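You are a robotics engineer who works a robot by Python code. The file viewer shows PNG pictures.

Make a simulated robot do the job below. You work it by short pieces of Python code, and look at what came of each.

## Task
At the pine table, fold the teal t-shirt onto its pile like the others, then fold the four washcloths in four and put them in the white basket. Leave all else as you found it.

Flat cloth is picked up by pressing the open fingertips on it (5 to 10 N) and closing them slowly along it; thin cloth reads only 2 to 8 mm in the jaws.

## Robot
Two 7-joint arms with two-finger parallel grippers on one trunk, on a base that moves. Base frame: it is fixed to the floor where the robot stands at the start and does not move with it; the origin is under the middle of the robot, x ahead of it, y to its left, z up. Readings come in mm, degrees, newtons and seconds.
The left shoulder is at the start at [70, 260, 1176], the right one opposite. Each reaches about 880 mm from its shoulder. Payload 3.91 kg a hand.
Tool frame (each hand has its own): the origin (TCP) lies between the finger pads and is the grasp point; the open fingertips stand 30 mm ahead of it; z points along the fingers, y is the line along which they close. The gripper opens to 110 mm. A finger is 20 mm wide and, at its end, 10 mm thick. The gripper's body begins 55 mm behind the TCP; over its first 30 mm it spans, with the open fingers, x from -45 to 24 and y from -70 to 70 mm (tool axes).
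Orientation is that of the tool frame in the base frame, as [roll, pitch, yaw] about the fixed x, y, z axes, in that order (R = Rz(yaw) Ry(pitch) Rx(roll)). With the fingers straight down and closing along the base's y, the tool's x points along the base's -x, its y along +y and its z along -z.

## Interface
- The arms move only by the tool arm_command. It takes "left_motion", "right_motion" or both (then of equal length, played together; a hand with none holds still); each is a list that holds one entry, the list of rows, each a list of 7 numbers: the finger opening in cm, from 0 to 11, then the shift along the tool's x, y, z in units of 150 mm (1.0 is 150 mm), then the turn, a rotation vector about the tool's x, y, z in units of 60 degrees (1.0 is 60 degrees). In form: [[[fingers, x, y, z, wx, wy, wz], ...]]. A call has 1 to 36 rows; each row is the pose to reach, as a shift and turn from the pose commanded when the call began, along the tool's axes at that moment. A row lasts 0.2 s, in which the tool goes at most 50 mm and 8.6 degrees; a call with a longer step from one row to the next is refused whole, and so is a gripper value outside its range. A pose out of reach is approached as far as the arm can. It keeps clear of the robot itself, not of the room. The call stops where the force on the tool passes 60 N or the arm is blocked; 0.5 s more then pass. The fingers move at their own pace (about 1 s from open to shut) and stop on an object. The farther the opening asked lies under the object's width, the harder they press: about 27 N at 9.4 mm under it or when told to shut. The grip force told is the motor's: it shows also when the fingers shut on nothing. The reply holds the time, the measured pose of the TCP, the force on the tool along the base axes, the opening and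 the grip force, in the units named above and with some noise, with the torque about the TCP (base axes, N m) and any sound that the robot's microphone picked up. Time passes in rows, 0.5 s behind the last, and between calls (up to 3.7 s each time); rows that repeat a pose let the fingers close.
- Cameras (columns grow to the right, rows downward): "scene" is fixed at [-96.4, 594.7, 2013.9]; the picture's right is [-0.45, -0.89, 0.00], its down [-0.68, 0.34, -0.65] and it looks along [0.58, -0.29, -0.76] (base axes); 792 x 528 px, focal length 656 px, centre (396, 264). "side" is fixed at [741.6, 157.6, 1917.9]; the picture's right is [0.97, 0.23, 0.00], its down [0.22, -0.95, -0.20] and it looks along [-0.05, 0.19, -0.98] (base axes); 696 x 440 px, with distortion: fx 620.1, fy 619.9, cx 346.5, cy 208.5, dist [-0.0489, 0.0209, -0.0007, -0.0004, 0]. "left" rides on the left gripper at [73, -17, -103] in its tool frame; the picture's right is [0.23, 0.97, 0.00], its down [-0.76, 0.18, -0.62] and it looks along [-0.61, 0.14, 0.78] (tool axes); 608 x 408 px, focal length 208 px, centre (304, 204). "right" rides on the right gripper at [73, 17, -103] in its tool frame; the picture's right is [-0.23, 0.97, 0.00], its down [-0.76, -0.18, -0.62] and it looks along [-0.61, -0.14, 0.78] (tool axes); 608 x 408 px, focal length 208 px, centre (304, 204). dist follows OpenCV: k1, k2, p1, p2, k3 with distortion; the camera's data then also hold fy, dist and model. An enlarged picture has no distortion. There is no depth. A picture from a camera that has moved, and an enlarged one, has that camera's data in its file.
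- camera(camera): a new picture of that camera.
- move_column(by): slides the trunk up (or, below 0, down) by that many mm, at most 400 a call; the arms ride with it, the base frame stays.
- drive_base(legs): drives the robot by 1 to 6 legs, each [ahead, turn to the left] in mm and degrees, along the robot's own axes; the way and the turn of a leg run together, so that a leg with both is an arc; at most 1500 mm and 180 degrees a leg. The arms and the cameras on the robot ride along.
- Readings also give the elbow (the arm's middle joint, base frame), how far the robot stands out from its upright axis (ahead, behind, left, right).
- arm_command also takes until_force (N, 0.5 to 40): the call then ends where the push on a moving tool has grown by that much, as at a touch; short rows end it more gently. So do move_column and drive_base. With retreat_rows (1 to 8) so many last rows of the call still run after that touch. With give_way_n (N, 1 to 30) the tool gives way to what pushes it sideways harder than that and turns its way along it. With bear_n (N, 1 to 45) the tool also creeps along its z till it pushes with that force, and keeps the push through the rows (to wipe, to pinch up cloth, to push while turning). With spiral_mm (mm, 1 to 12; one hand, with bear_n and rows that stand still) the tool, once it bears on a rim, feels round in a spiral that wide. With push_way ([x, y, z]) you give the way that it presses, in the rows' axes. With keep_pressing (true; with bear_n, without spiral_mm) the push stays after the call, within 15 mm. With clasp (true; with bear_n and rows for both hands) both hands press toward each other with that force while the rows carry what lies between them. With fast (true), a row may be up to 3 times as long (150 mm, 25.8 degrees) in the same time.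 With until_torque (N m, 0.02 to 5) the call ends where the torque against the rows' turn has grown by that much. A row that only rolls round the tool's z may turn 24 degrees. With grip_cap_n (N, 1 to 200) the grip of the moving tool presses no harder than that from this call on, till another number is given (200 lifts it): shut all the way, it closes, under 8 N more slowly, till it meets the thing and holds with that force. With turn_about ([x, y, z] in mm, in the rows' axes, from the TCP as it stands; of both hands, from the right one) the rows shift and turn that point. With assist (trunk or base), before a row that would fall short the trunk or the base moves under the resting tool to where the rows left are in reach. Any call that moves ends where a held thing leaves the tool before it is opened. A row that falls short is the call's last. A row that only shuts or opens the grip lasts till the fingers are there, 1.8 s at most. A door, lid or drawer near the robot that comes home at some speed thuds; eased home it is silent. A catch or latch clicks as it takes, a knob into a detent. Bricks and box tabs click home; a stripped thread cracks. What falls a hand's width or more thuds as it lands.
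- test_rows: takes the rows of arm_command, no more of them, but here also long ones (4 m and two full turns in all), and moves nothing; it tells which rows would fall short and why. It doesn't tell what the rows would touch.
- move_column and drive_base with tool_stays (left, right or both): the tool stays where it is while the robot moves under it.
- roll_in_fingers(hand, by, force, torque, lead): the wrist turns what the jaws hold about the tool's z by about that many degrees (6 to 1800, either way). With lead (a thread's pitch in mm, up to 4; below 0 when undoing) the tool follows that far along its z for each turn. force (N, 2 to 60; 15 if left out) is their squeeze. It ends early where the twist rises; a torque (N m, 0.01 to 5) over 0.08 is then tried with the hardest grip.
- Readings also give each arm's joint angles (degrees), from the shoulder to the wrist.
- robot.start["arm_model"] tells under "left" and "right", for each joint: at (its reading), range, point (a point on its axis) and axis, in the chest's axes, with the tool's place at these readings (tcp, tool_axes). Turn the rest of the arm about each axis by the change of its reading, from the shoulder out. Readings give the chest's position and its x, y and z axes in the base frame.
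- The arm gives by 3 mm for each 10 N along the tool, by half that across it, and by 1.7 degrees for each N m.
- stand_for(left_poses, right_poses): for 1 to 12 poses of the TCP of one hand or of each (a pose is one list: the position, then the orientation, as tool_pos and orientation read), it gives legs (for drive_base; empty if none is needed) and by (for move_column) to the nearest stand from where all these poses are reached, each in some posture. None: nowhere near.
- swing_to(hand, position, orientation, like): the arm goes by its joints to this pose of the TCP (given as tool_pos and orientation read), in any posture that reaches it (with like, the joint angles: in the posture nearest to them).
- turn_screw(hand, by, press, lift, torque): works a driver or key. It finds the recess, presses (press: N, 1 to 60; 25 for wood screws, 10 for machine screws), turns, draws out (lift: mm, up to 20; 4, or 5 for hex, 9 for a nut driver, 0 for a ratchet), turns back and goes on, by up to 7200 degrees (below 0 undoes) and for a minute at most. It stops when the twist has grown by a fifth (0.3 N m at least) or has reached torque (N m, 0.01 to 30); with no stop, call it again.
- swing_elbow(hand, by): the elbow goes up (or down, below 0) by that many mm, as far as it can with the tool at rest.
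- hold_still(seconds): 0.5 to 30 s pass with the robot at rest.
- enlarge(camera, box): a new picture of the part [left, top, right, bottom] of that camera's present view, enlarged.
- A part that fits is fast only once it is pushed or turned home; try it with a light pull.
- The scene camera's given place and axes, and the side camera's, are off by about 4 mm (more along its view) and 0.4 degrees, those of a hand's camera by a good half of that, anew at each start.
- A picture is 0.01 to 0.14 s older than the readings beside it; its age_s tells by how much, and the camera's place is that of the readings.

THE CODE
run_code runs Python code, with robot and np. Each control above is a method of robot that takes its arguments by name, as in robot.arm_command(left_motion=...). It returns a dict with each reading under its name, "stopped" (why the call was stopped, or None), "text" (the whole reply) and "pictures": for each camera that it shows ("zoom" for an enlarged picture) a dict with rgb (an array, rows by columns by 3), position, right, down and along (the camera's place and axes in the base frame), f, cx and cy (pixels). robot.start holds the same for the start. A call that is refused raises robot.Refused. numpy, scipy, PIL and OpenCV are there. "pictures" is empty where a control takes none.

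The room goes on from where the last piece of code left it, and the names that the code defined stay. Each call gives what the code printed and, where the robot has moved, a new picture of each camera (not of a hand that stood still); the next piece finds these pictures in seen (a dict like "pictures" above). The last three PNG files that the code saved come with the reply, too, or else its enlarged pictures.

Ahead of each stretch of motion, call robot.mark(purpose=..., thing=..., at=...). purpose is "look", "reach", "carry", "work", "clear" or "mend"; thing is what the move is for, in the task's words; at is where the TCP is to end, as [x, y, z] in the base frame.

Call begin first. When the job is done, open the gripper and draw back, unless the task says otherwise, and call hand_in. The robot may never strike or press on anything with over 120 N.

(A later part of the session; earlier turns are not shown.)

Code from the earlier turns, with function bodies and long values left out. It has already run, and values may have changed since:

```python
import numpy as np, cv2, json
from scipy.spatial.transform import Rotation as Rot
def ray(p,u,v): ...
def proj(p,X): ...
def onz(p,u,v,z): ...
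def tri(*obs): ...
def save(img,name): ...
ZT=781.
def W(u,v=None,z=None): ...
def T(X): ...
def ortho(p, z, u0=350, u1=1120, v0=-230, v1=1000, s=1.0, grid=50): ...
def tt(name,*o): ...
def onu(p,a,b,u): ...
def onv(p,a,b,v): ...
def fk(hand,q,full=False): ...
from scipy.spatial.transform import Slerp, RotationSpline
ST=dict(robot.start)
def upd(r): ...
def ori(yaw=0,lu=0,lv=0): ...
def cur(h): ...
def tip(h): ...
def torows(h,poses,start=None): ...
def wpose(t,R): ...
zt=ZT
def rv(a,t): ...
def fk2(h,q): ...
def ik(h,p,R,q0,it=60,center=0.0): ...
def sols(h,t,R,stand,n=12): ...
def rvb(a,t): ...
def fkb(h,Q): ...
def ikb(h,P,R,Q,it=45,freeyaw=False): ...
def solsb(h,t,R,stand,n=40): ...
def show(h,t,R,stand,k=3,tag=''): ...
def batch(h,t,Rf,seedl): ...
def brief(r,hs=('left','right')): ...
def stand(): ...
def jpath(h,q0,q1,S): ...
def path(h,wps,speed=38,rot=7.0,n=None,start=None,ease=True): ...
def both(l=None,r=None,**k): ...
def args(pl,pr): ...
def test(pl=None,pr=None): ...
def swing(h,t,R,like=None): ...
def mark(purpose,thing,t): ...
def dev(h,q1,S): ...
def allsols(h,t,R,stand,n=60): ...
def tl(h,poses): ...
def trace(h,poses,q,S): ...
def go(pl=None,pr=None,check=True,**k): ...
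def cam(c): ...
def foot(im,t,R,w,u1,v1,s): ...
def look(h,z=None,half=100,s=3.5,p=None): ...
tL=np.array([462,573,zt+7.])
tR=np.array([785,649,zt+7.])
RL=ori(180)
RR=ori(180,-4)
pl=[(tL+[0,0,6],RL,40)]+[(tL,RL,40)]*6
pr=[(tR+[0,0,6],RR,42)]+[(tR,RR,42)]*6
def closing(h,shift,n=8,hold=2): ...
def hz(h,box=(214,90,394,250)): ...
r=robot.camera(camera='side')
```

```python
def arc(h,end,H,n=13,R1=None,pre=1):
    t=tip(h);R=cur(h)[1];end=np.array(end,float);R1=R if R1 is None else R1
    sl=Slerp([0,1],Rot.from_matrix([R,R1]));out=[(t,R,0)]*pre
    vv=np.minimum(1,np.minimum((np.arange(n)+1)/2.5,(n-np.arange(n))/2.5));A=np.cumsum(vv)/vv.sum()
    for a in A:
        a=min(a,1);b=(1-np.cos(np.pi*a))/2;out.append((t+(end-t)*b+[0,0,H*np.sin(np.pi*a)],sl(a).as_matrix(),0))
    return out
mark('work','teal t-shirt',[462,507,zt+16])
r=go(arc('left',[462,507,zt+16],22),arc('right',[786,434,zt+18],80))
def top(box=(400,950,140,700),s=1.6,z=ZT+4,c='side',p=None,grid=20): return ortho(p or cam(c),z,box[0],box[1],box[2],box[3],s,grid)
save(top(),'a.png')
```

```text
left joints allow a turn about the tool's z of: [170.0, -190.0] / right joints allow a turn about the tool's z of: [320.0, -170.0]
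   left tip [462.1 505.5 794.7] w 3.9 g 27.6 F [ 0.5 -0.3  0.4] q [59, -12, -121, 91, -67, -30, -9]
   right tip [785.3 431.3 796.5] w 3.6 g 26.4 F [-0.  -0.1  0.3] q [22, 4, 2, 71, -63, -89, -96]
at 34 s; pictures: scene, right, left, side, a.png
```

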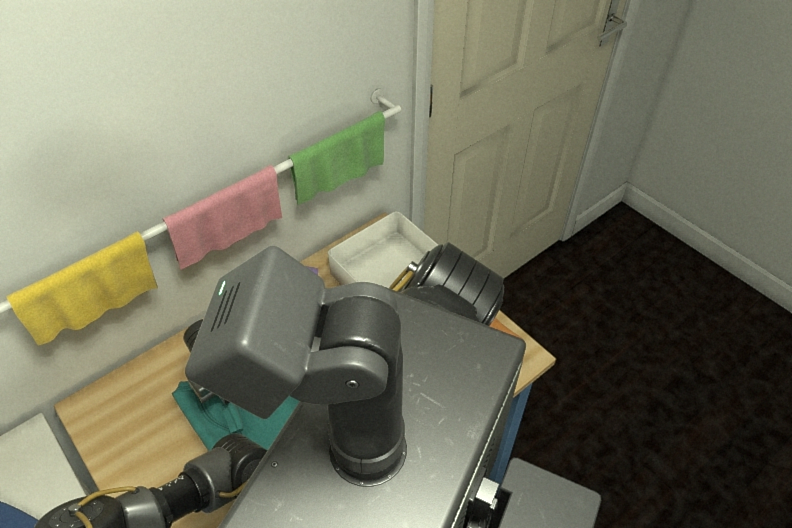

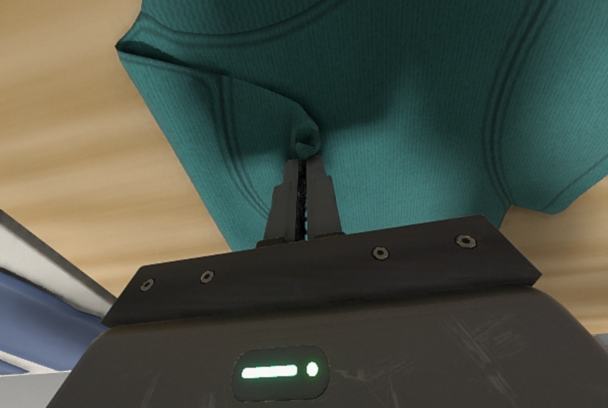

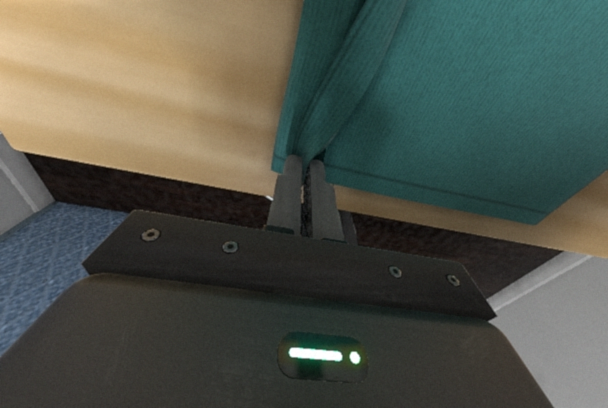

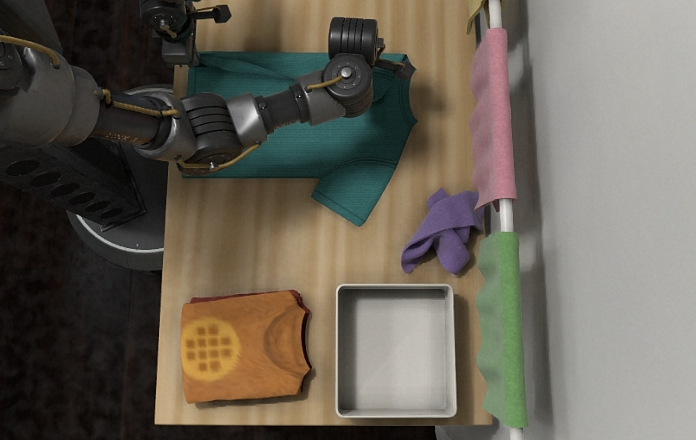

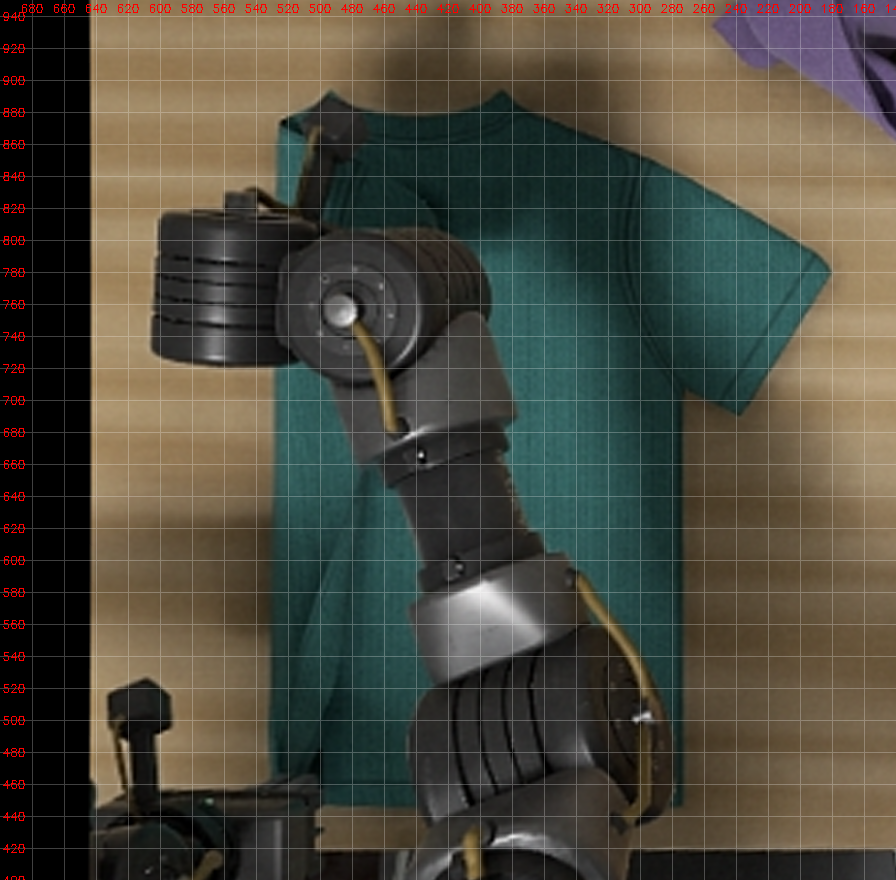

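```python
robot.enlarge(camera='side',box=[170,20,330,120]);robot.enlarge(camera='left',box=[200,0,440,220]);robot.enlarge(camera='scene',box=[150,360,290,470])
```

```text
at 34 s; pictures: 073_zoom.png, 074_zoom.png, 075_zoom.png
```

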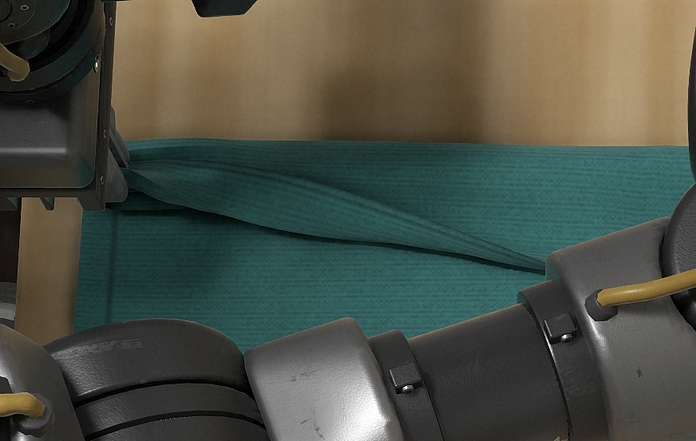

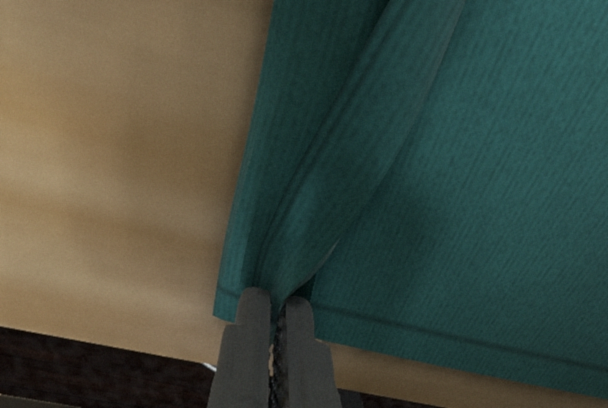

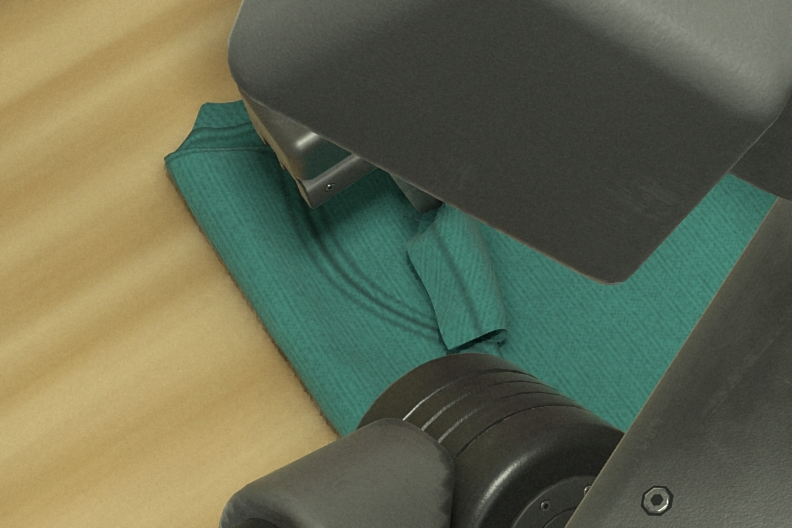

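```python
def release(h,d,w=50,shift=32,n=4,dz=0,R1=None):
    t=tip(h);R=cur(h)[1];d=np.array(d,float);sl=Slerp([0,1],Rot.from_matrix([R,R if R1 is None else R1]))
    return [(t+(d*shift+[0,0,dz])*(i+1)/n,sl((i+1)/n).as_matrix(),w*(i+1)/n) for i in range(n)]
mark('clear','teal t-shirt',tip('left')+[0,-32,0])
r=go(release('left',[0,-1,0],dz=-1),release('right',[0,-1,0],dz=-2))
robot.enlarge(camera='side',box=[170,20,330,120]);robot.enlarge(camera='left',box=[200,0,440,220]);robot.enlarge(camera='scene',box=[150,360,290,470])
```

```text
left joints allow a turn about the tool's z of: [60.0, -190.0] / right joints allow a turn about the tool's z of: [360.0, -170.0]
   left tip [462.2 472.9 793.8] w 50.1 g 0.0 F [ 0.1 -0.3  0. ] q [57, -17, -120, 86, -68, -30, -9]
   right tip [785.4 399.1 794.8] w 50.4 g 0.2 F [0.  0.1 0.3] q [20, 4, 8, 73, -67, -90, -98]
at 36 s; pictures: scene, right, left, side, 078_zoom.png, 079_zoom.png, 080_zoom.png
```

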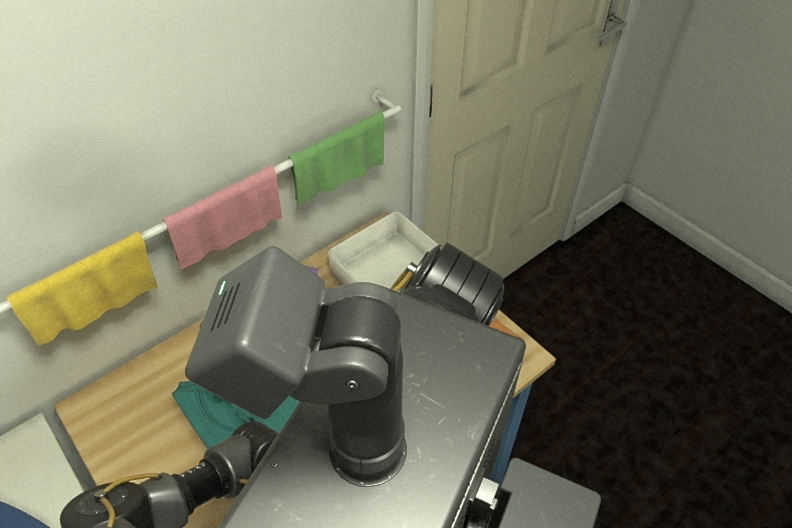

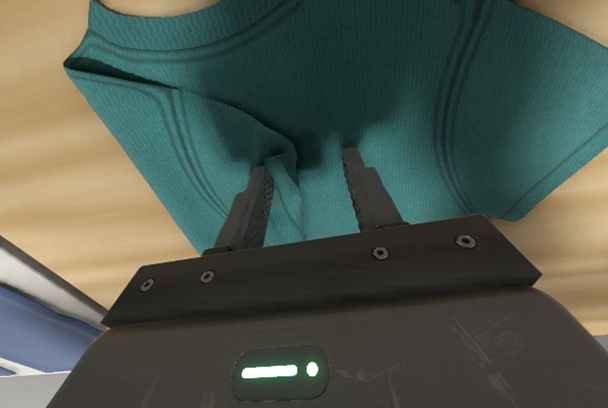

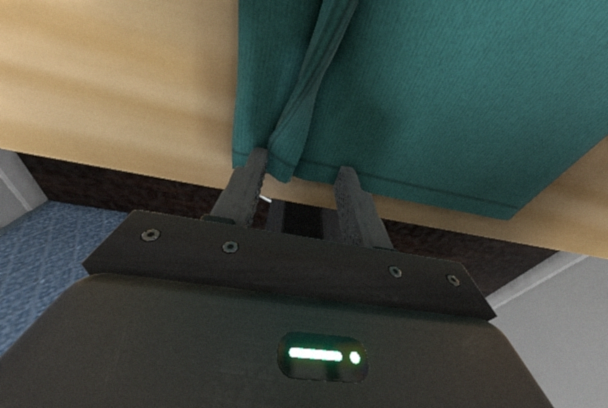

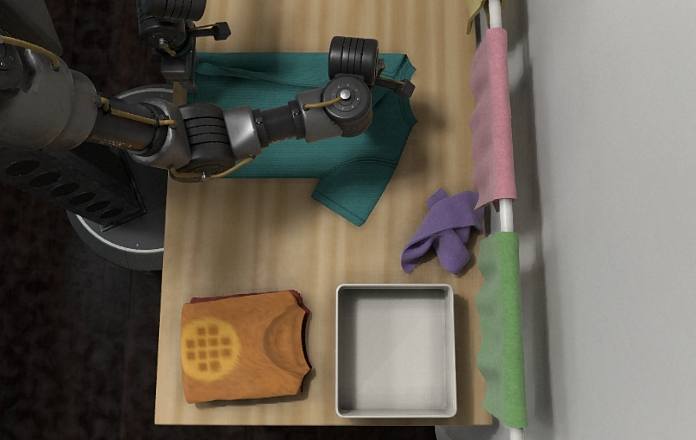

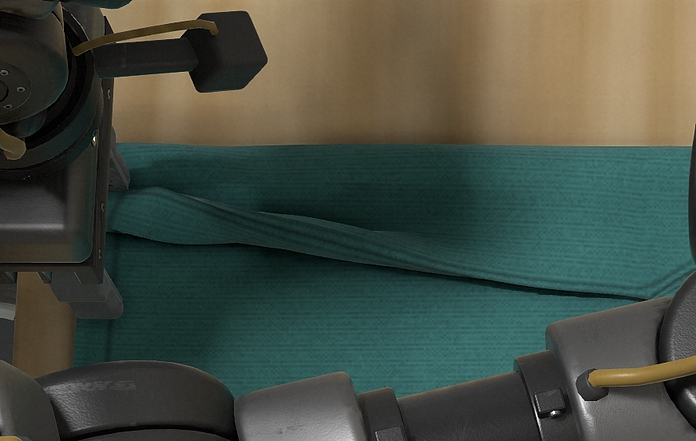

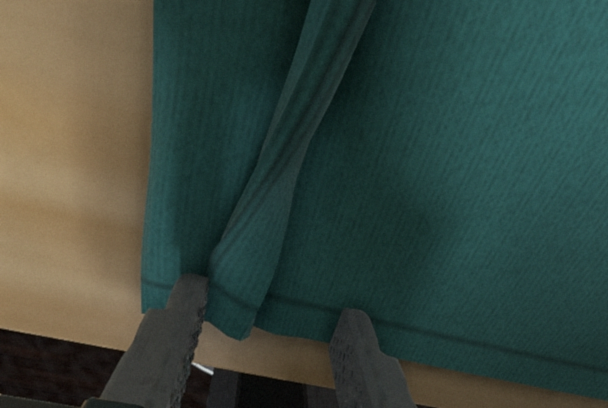

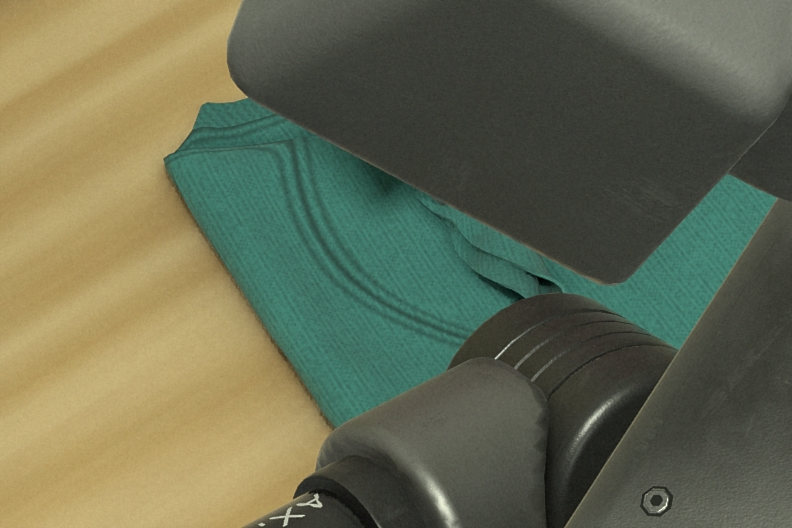

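```python
def fpose(f,R,w,d):
    "tip-centre pose that puts the inner edge of the finger on side -d at f"
    y=R[:,1]*np.sign(R[:,1]@np.array(d,float));return (np.array(f,float)+y*w/2,R,w)
d=[0,-1,0]
pl=[fpose([462,v,z],ori(180,0,lv),50,d) for v,z,lv in [(492,792,4),(482,791,8),(470,790,12),(458,790,16),(448,796,18),(444,815,18),(448,845,18)]]
pr=[fpose([785,v,z],ori(180,-4,lv),50,d) for v,z,lv in [(418,793,4),(406,792,8),(392,791,12),(378,791,14),(364,796,14),(358,815,14),(358,845,14)]]
mark('work','teal t-shirt',pl[-1][0])
r=go(pl,pr)
robot.enlarge(camera='side',box=[170,20,430,180]);robot.enlarge(camera='left',box=[200,0,440,220]);robot.enlarge(camera='scene',box=[150,360,290,470])
```

```text
left joints allow a turn about the tool's z of: [170.0, -200.0] / right joints allow a turn about the tool's z of: [90.0, -60.0]
   left tip [462.  425.6 852.6] w 50.1 g 0.0 F [ 0.3 -0.7 -0.1] q [58, -8, -110, 100, -60, -32, -15]
   right tip [784.5 334.4 850.8] w 50.4 g 0.1 F [ 0.  -0.3  0.1] q [18, -1, 18, 86, -64, -113, -111]
at 38 s; pictures: scene, right, left, side, 084_zoom.png, 085_zoom.png, 086_zoom.png
```

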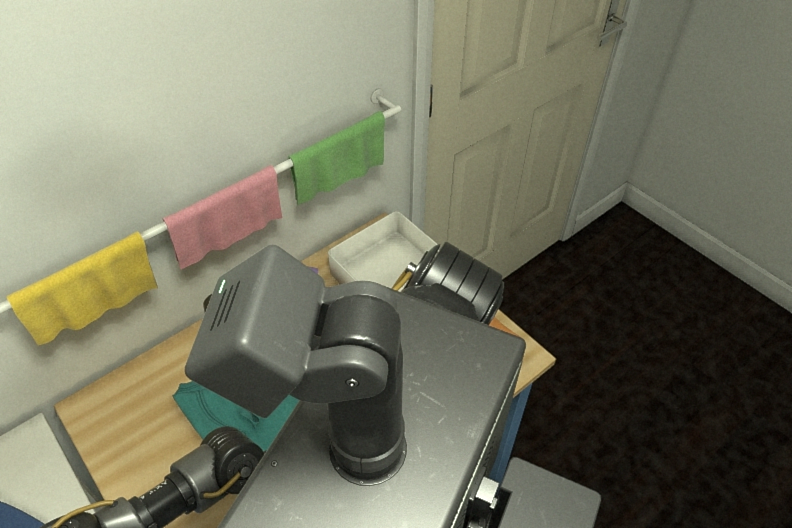

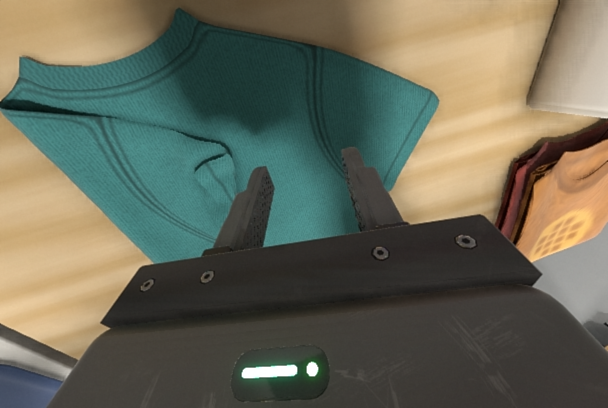

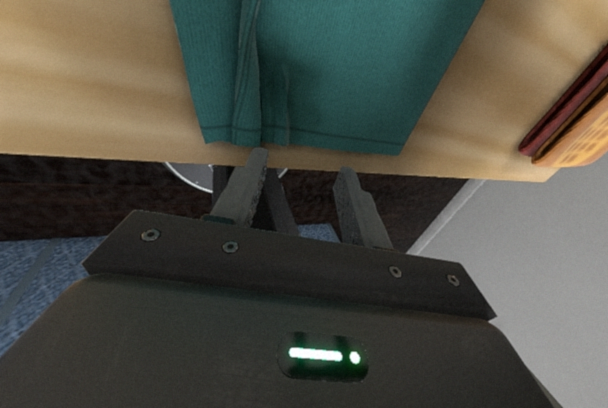

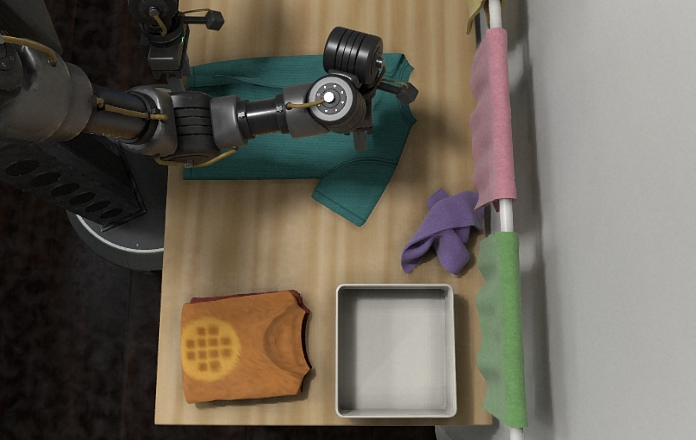

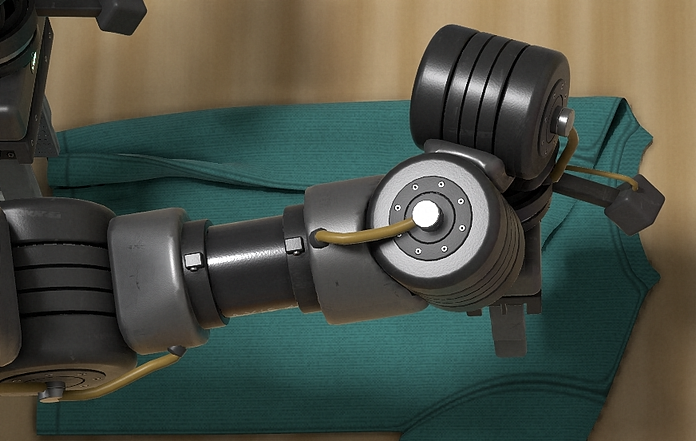

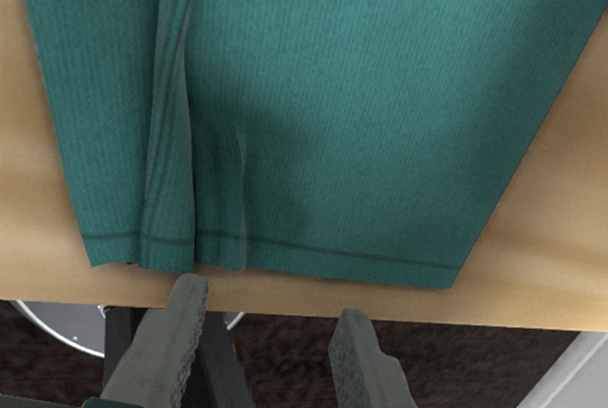

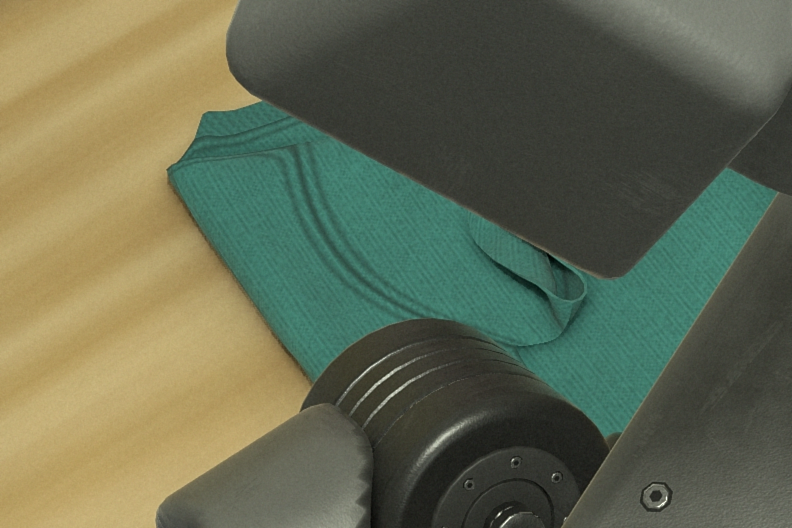

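```python
save(np.hstack([top(),top(c='right')]),'a.png')
save(top((420,620,360,600),s=4,c='left'),'b.png')
```

```text
at 38 s; pictures: a.png, b.png
```

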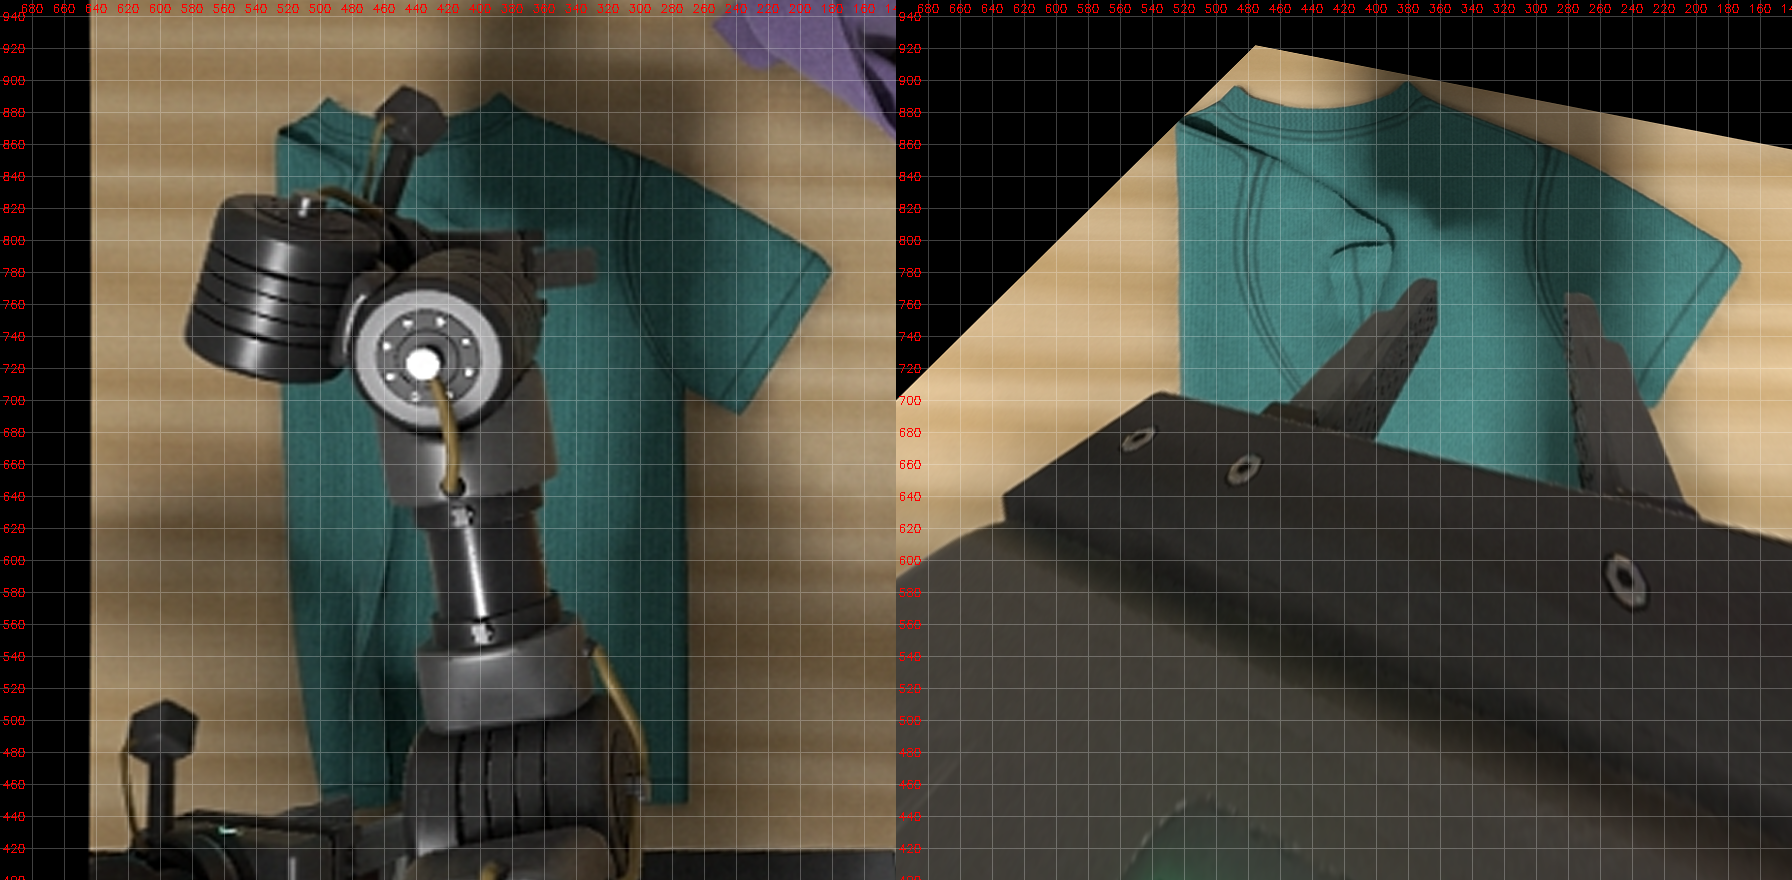

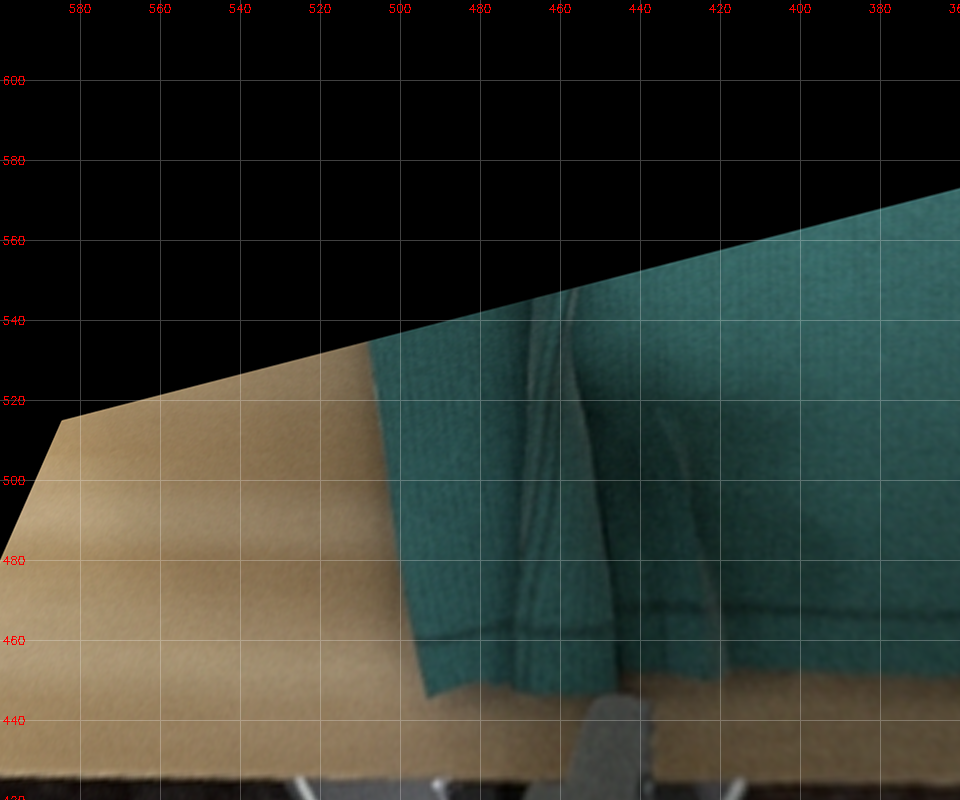

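```python
def turn(hd,ahead=0):
    legs=[[0,float(hd-stand()[3])]]+([[float(ahead),0]] if ahead else [])
    r=brief(robot.drive_base(legs=legs));print(np.round(stand(),1));return r
mark('reach','teal t-shirt',[462,295,zt])
turn(-24)
```

```text
left tip [371.1 240.  852.2] w 50.1 g 0.0 F [-0.3 -0.7 -0.1] q [58, -8, -111, 100, -60, -31, -15]
   right tip [518.4 -60.8 850.6] w 50.4 g 0.1 F [-0.1 -0.1  0.1] q [18, -1, 18, 86, -63, -113, -111]
[ 208.2  432.3 1376.7  -23.8]
at 41 s; pictures: scene, right, left, side
```

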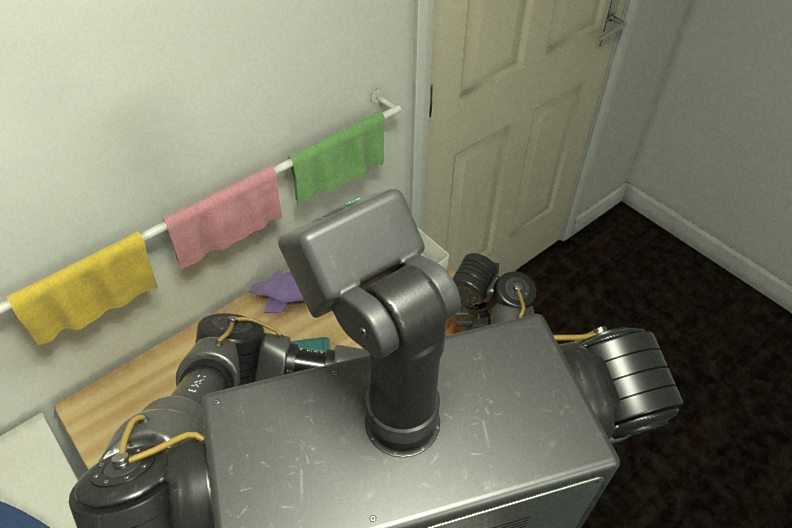

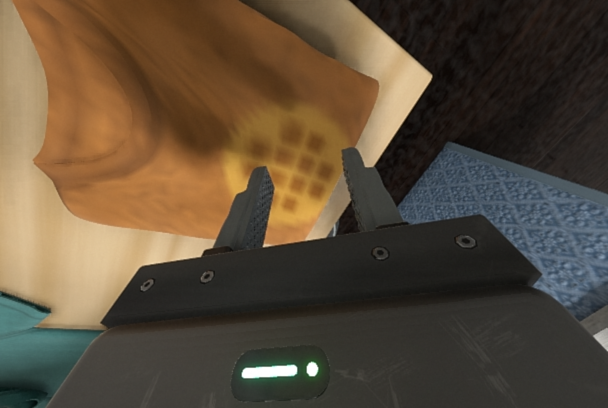

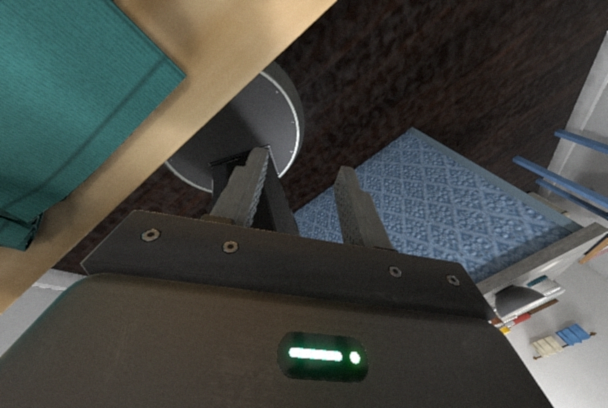

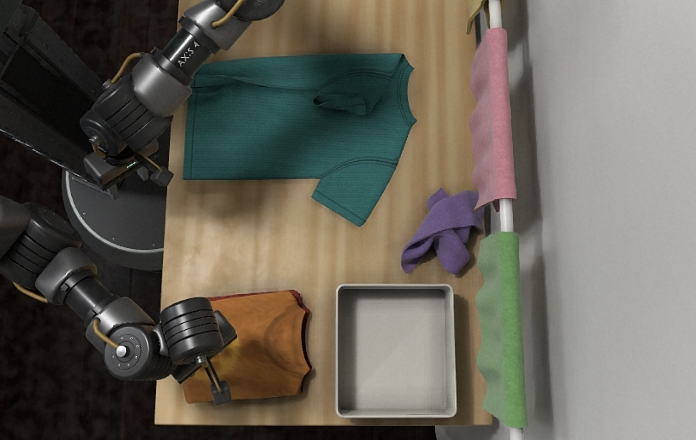

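```python
def zoomtop(box,s=2.0,z=ZT+3,c='side',grid=20):
    p=seen[c] if c in seen else cam(c)
    q=proj(p,W(np.array([[u,v,z] for u in box[:2] for v in box[2:]],float)));H,Wd=p['rgb'].shape[:2]
    b=[int(max(0,q[:,0].min())),int(max(0,q[:,1].min())),int(min(Wd,q[:,0].max())),int(min(H,q[:,1].max()))]
    pz=robot.enlarge(camera=c,box=b)['pictures']['zoom'];globals()['lastz']=pz
    return ortho(pz,z,*box,s,grid)
save(zoomtop((420,920,150,560)),'a.png')
save(robot.enlarge(camera='side',box=[295,60,405,130])['pictures']['zoom']['rgb'],'b.png')
save(robot.enlarge(camera='left',box=[0,160,120,270])['pictures']['zoom']['rgb'],'c.png')
pRp=seen['right']
```

```text
at 41 s; pictures: a.png, b.png, c.png
```

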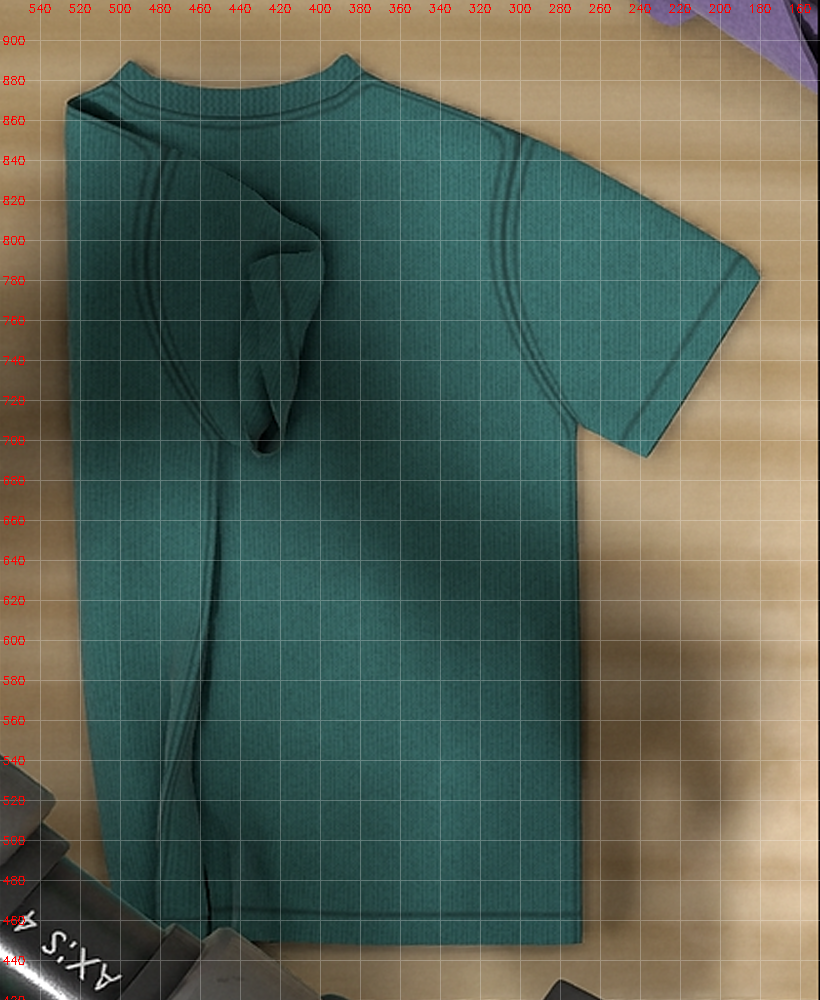

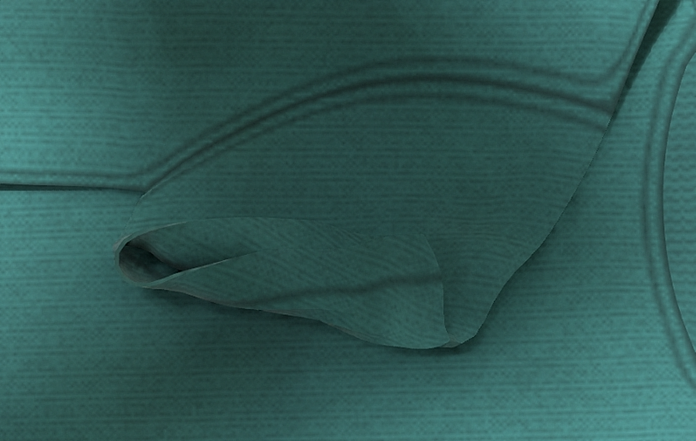

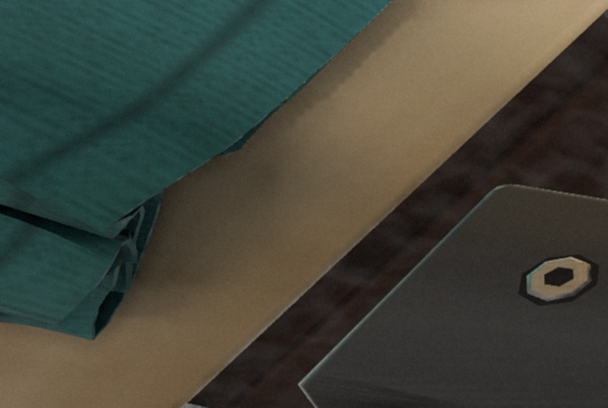

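```python
mark('reach','teal t-shirt',[463,291,zt+15])
l=[([560,235,zt+85],ori(160,-4,6),38),([740,205,zt+60],ori(180,-8),38),([785,202,zt+16],ori(180,-8),38)]
rr=[([490,60,zt+85],ori(155,0,0),38),([465,250,zt+55],ori(180,0),38),([463,291,zt+16],ori(180),38)]
pl,pr=both(l,rr,speed=34);test(pl,pr)
```

```text
TEST 16 every row is in reach
at 41 s; pictures: scene, side
```

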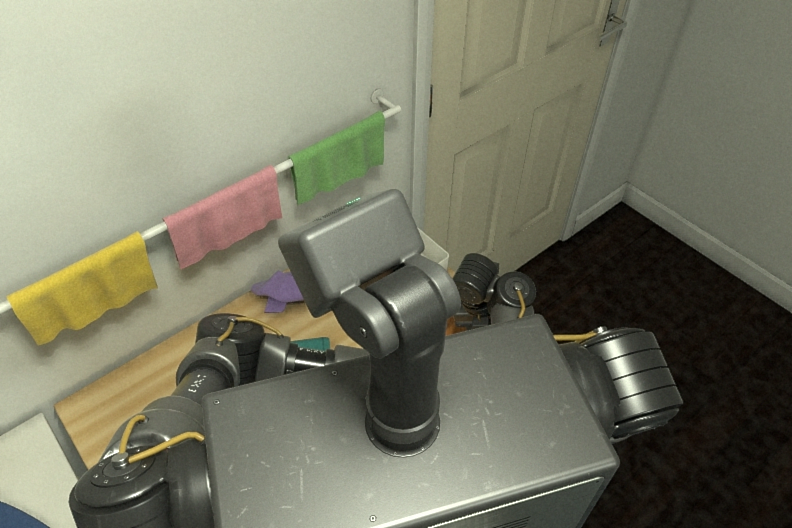

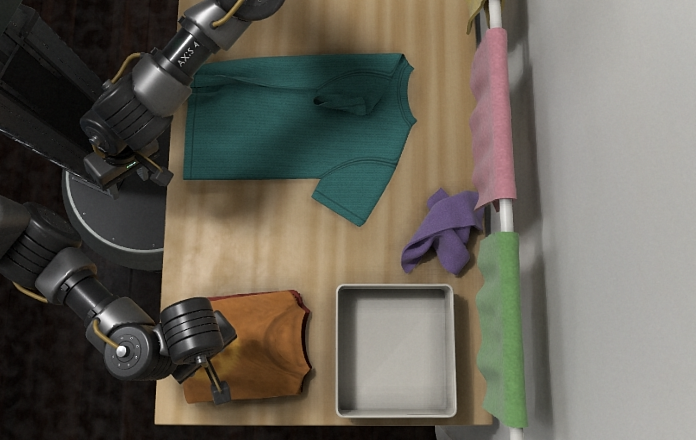

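```python
r=go(pl,pr)
save(np.hstack([look('left',ZT+1),look('right',ZT+1)]),'a.png')
```

```text
left joints allow a turn about the tool's z of: [0.0, 0.0] / right joints allow a turn about the tool's z of: [120.0, -30.0]
   left tip [784.3 202.3 798.7] w 38.1 g 0.1 F [ 0.  -0.3  0.1] q [66, -23, -148, 16, -47, 25, -2]
   right tip [463.  290.8 797.2] w 37.5 g 0.1 F [-0.  -0.6  0. ] q [-6, -4, -34, 106, -27, -104, -144]
at 47 s; pictures: scene, right, left, side, a.png
```

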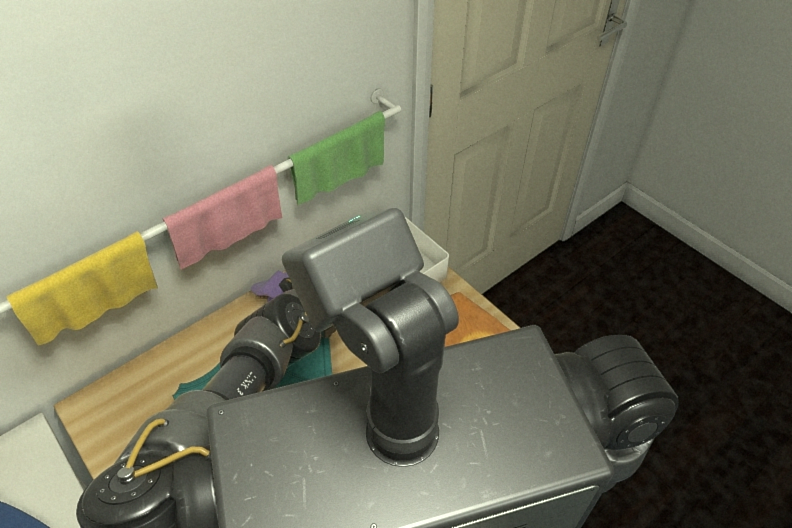

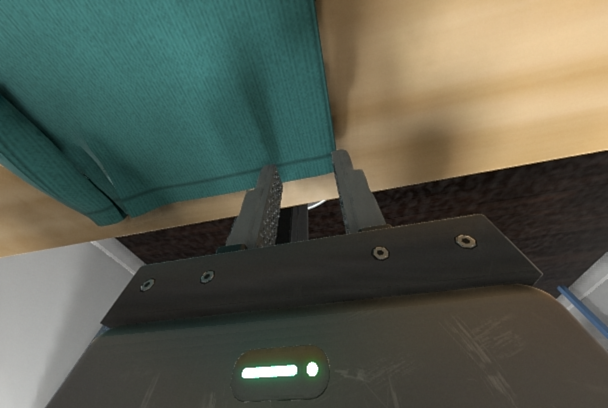

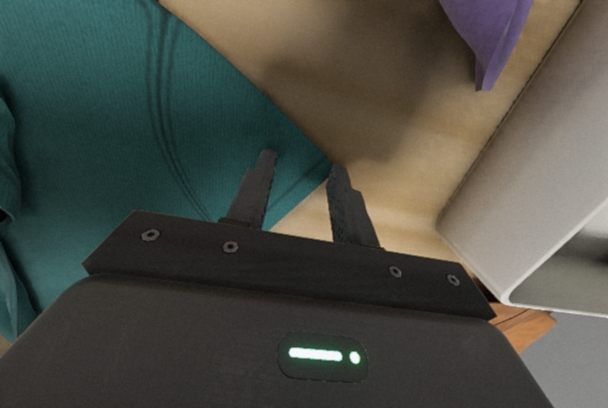

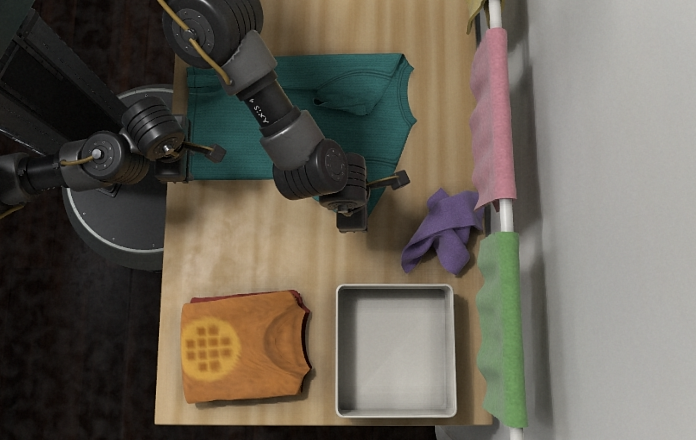

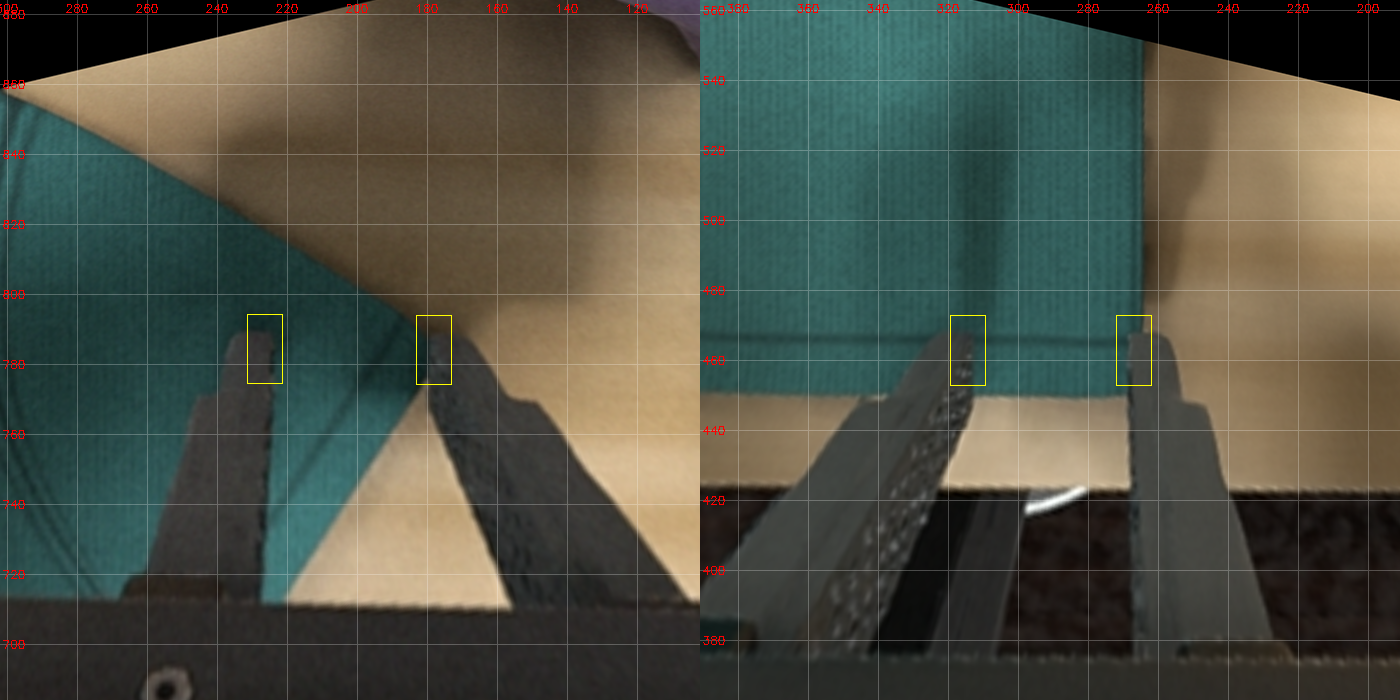

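```python
print(stand())
for lu in (-4,-8,-12):
    tl('left',[([787,205,zt-4],ori(180,lu),38),([787,222,zt-4],ori(180,lu),0),([787,235,zt+50],ori(180,lu),0),([787,350,zt+105],ori(180,lu),0),([787,480,zt+25],ori(180,lu),0),([787,490,zt+90],ori(180,lu),0)])
tl('right',[([463,290,zt-4],ori(180),38),([463,308,zt-4],ori(180),0),([463,345,zt+35],ori(180),0),([463,385,zt+15],ori(180),0),([463,400,zt+15],ori(180),0),([463,395,zt+70],ori(180),0)])
```

```text
(np.float64(208.2117534586398), np.float64(432.27586761428006), 1356.4, np.float64(-23.799999999999997))
TEST left hand would fall short: row 1, 2 (row 1: joint 2, 3 at its end (1 is at the shoulder); short by 23.0 mm and 5.0 degrees; another posture of the arm reaches the last pose; with assist the robot looks for a place from which the rows are in reach)
TEST left hand would fall short: row 1, 2 (row 1: joint 2, 3 at its end (1 is at the shoulder); short by 23.0 mm and 2.0 degrees; another posture of the arm reaches the last pose; with assist the robot looks for a place from which the rows are in reach)
TEST left hand would fall short: row 1 (row 1: joint 2, 3 at its end (1 is at the shoulder); short by 23.0 mm and 3.0 degrees; another posture of the arm reaches the last pose; with assist the robot looks for a place from which the rows are in reach)
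TEST every row is in reach
at 47 s; pictures: scene, side
```

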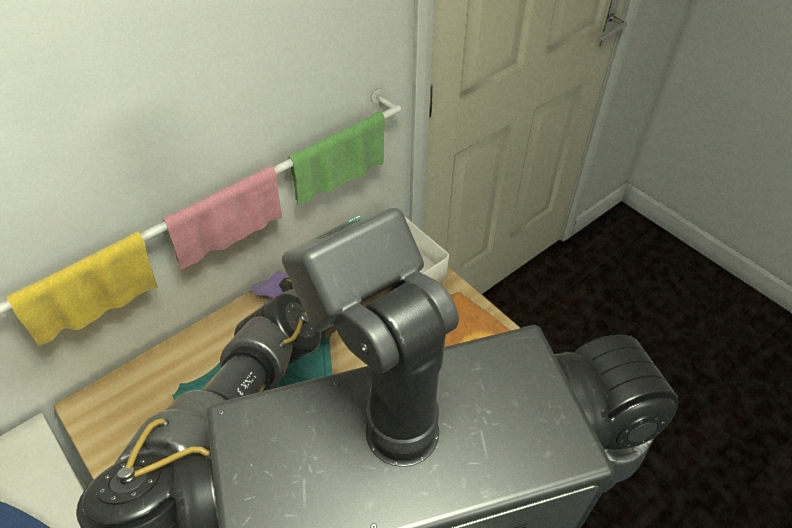

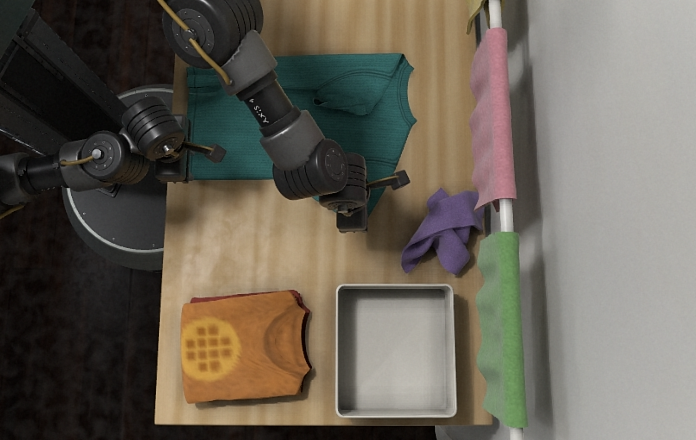

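```python
S=stand();show('left',[787,205,zt-4],ori(180,-6),S,5);show('left',[784,202,zt+17],ori(180,-8),S,5);print(T(ST['left_elbow']))
r=brief(robot.swing_elbow(hand='left',by=-60));print(T(ST['left_elbow']),stand())
for lu in (-4,-8):
    tl('left',[([787,205,zt-4],ori(180,lu),38),([787,222,zt-4],ori(180,lu),0),([787,235,zt+50],ori(180,lu),0),([787,350,zt+105],ori(180,lu),0),([787,480,zt+25],ori(180,lu),0),([787,490,zt+90],ori(180,lu),0)])
```

```text
left [787. 205. 777.] 8 [47, -15, -27, 21, -13, -66, -115] e[591, 423, 1132] | 1 [62, -22, 146, 11, 22, 45, 75] e[604, 407, 1164]
 left [784. 202. 798.] 11 [48, -12, -36, 29, -33, -67, -92] e[604, 438, 1130] | 1 [63, -22, 123, 7, 43, 37, 103] e[616, 408, 1176]
[ 590.02716769  374.15229705 1192.        ]
   left hand out of reach, approached as far as the arm can: row 1
   left tip [784.4 202.4 798.5] w 38.1 g 0.0 F [-0.1 -0.3  0. ] q [66, -23, -148, 16, -47, 25, -2]
   right tip [462.8 291.1 797.2] w 37.5 g 0.1 F [-0.  -0.1 -0.1] q [-6, -4, -32, 105, -30, -104, -143]
[ 590.02716769  374.15229705 1192.        ] (np.float64(208.2117534586398), np.float64(432.27586761428006), 1356.4, np.float64(-23.799999999999997))
TEST left hand would fall short: row 1, 2 (row 1: joint 2, 3 at its end (1 is at the shoulder); short by 22.0 mm and 5.0 degrees; another posture of the arm reaches the last pose; with assist the robot looks for a place from which the rows are in reach)
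TEST left hand would fall short: row 1, 2 (row 1: joint 2, 3 at its end (1 is at the shoulder); short by 22.0 mm and 2.0 degrees; another posture of the arm reaches the last pose; with assist the robot looks for a place from which the rows are in reach)
at 47 s; pictures: scene, side
```

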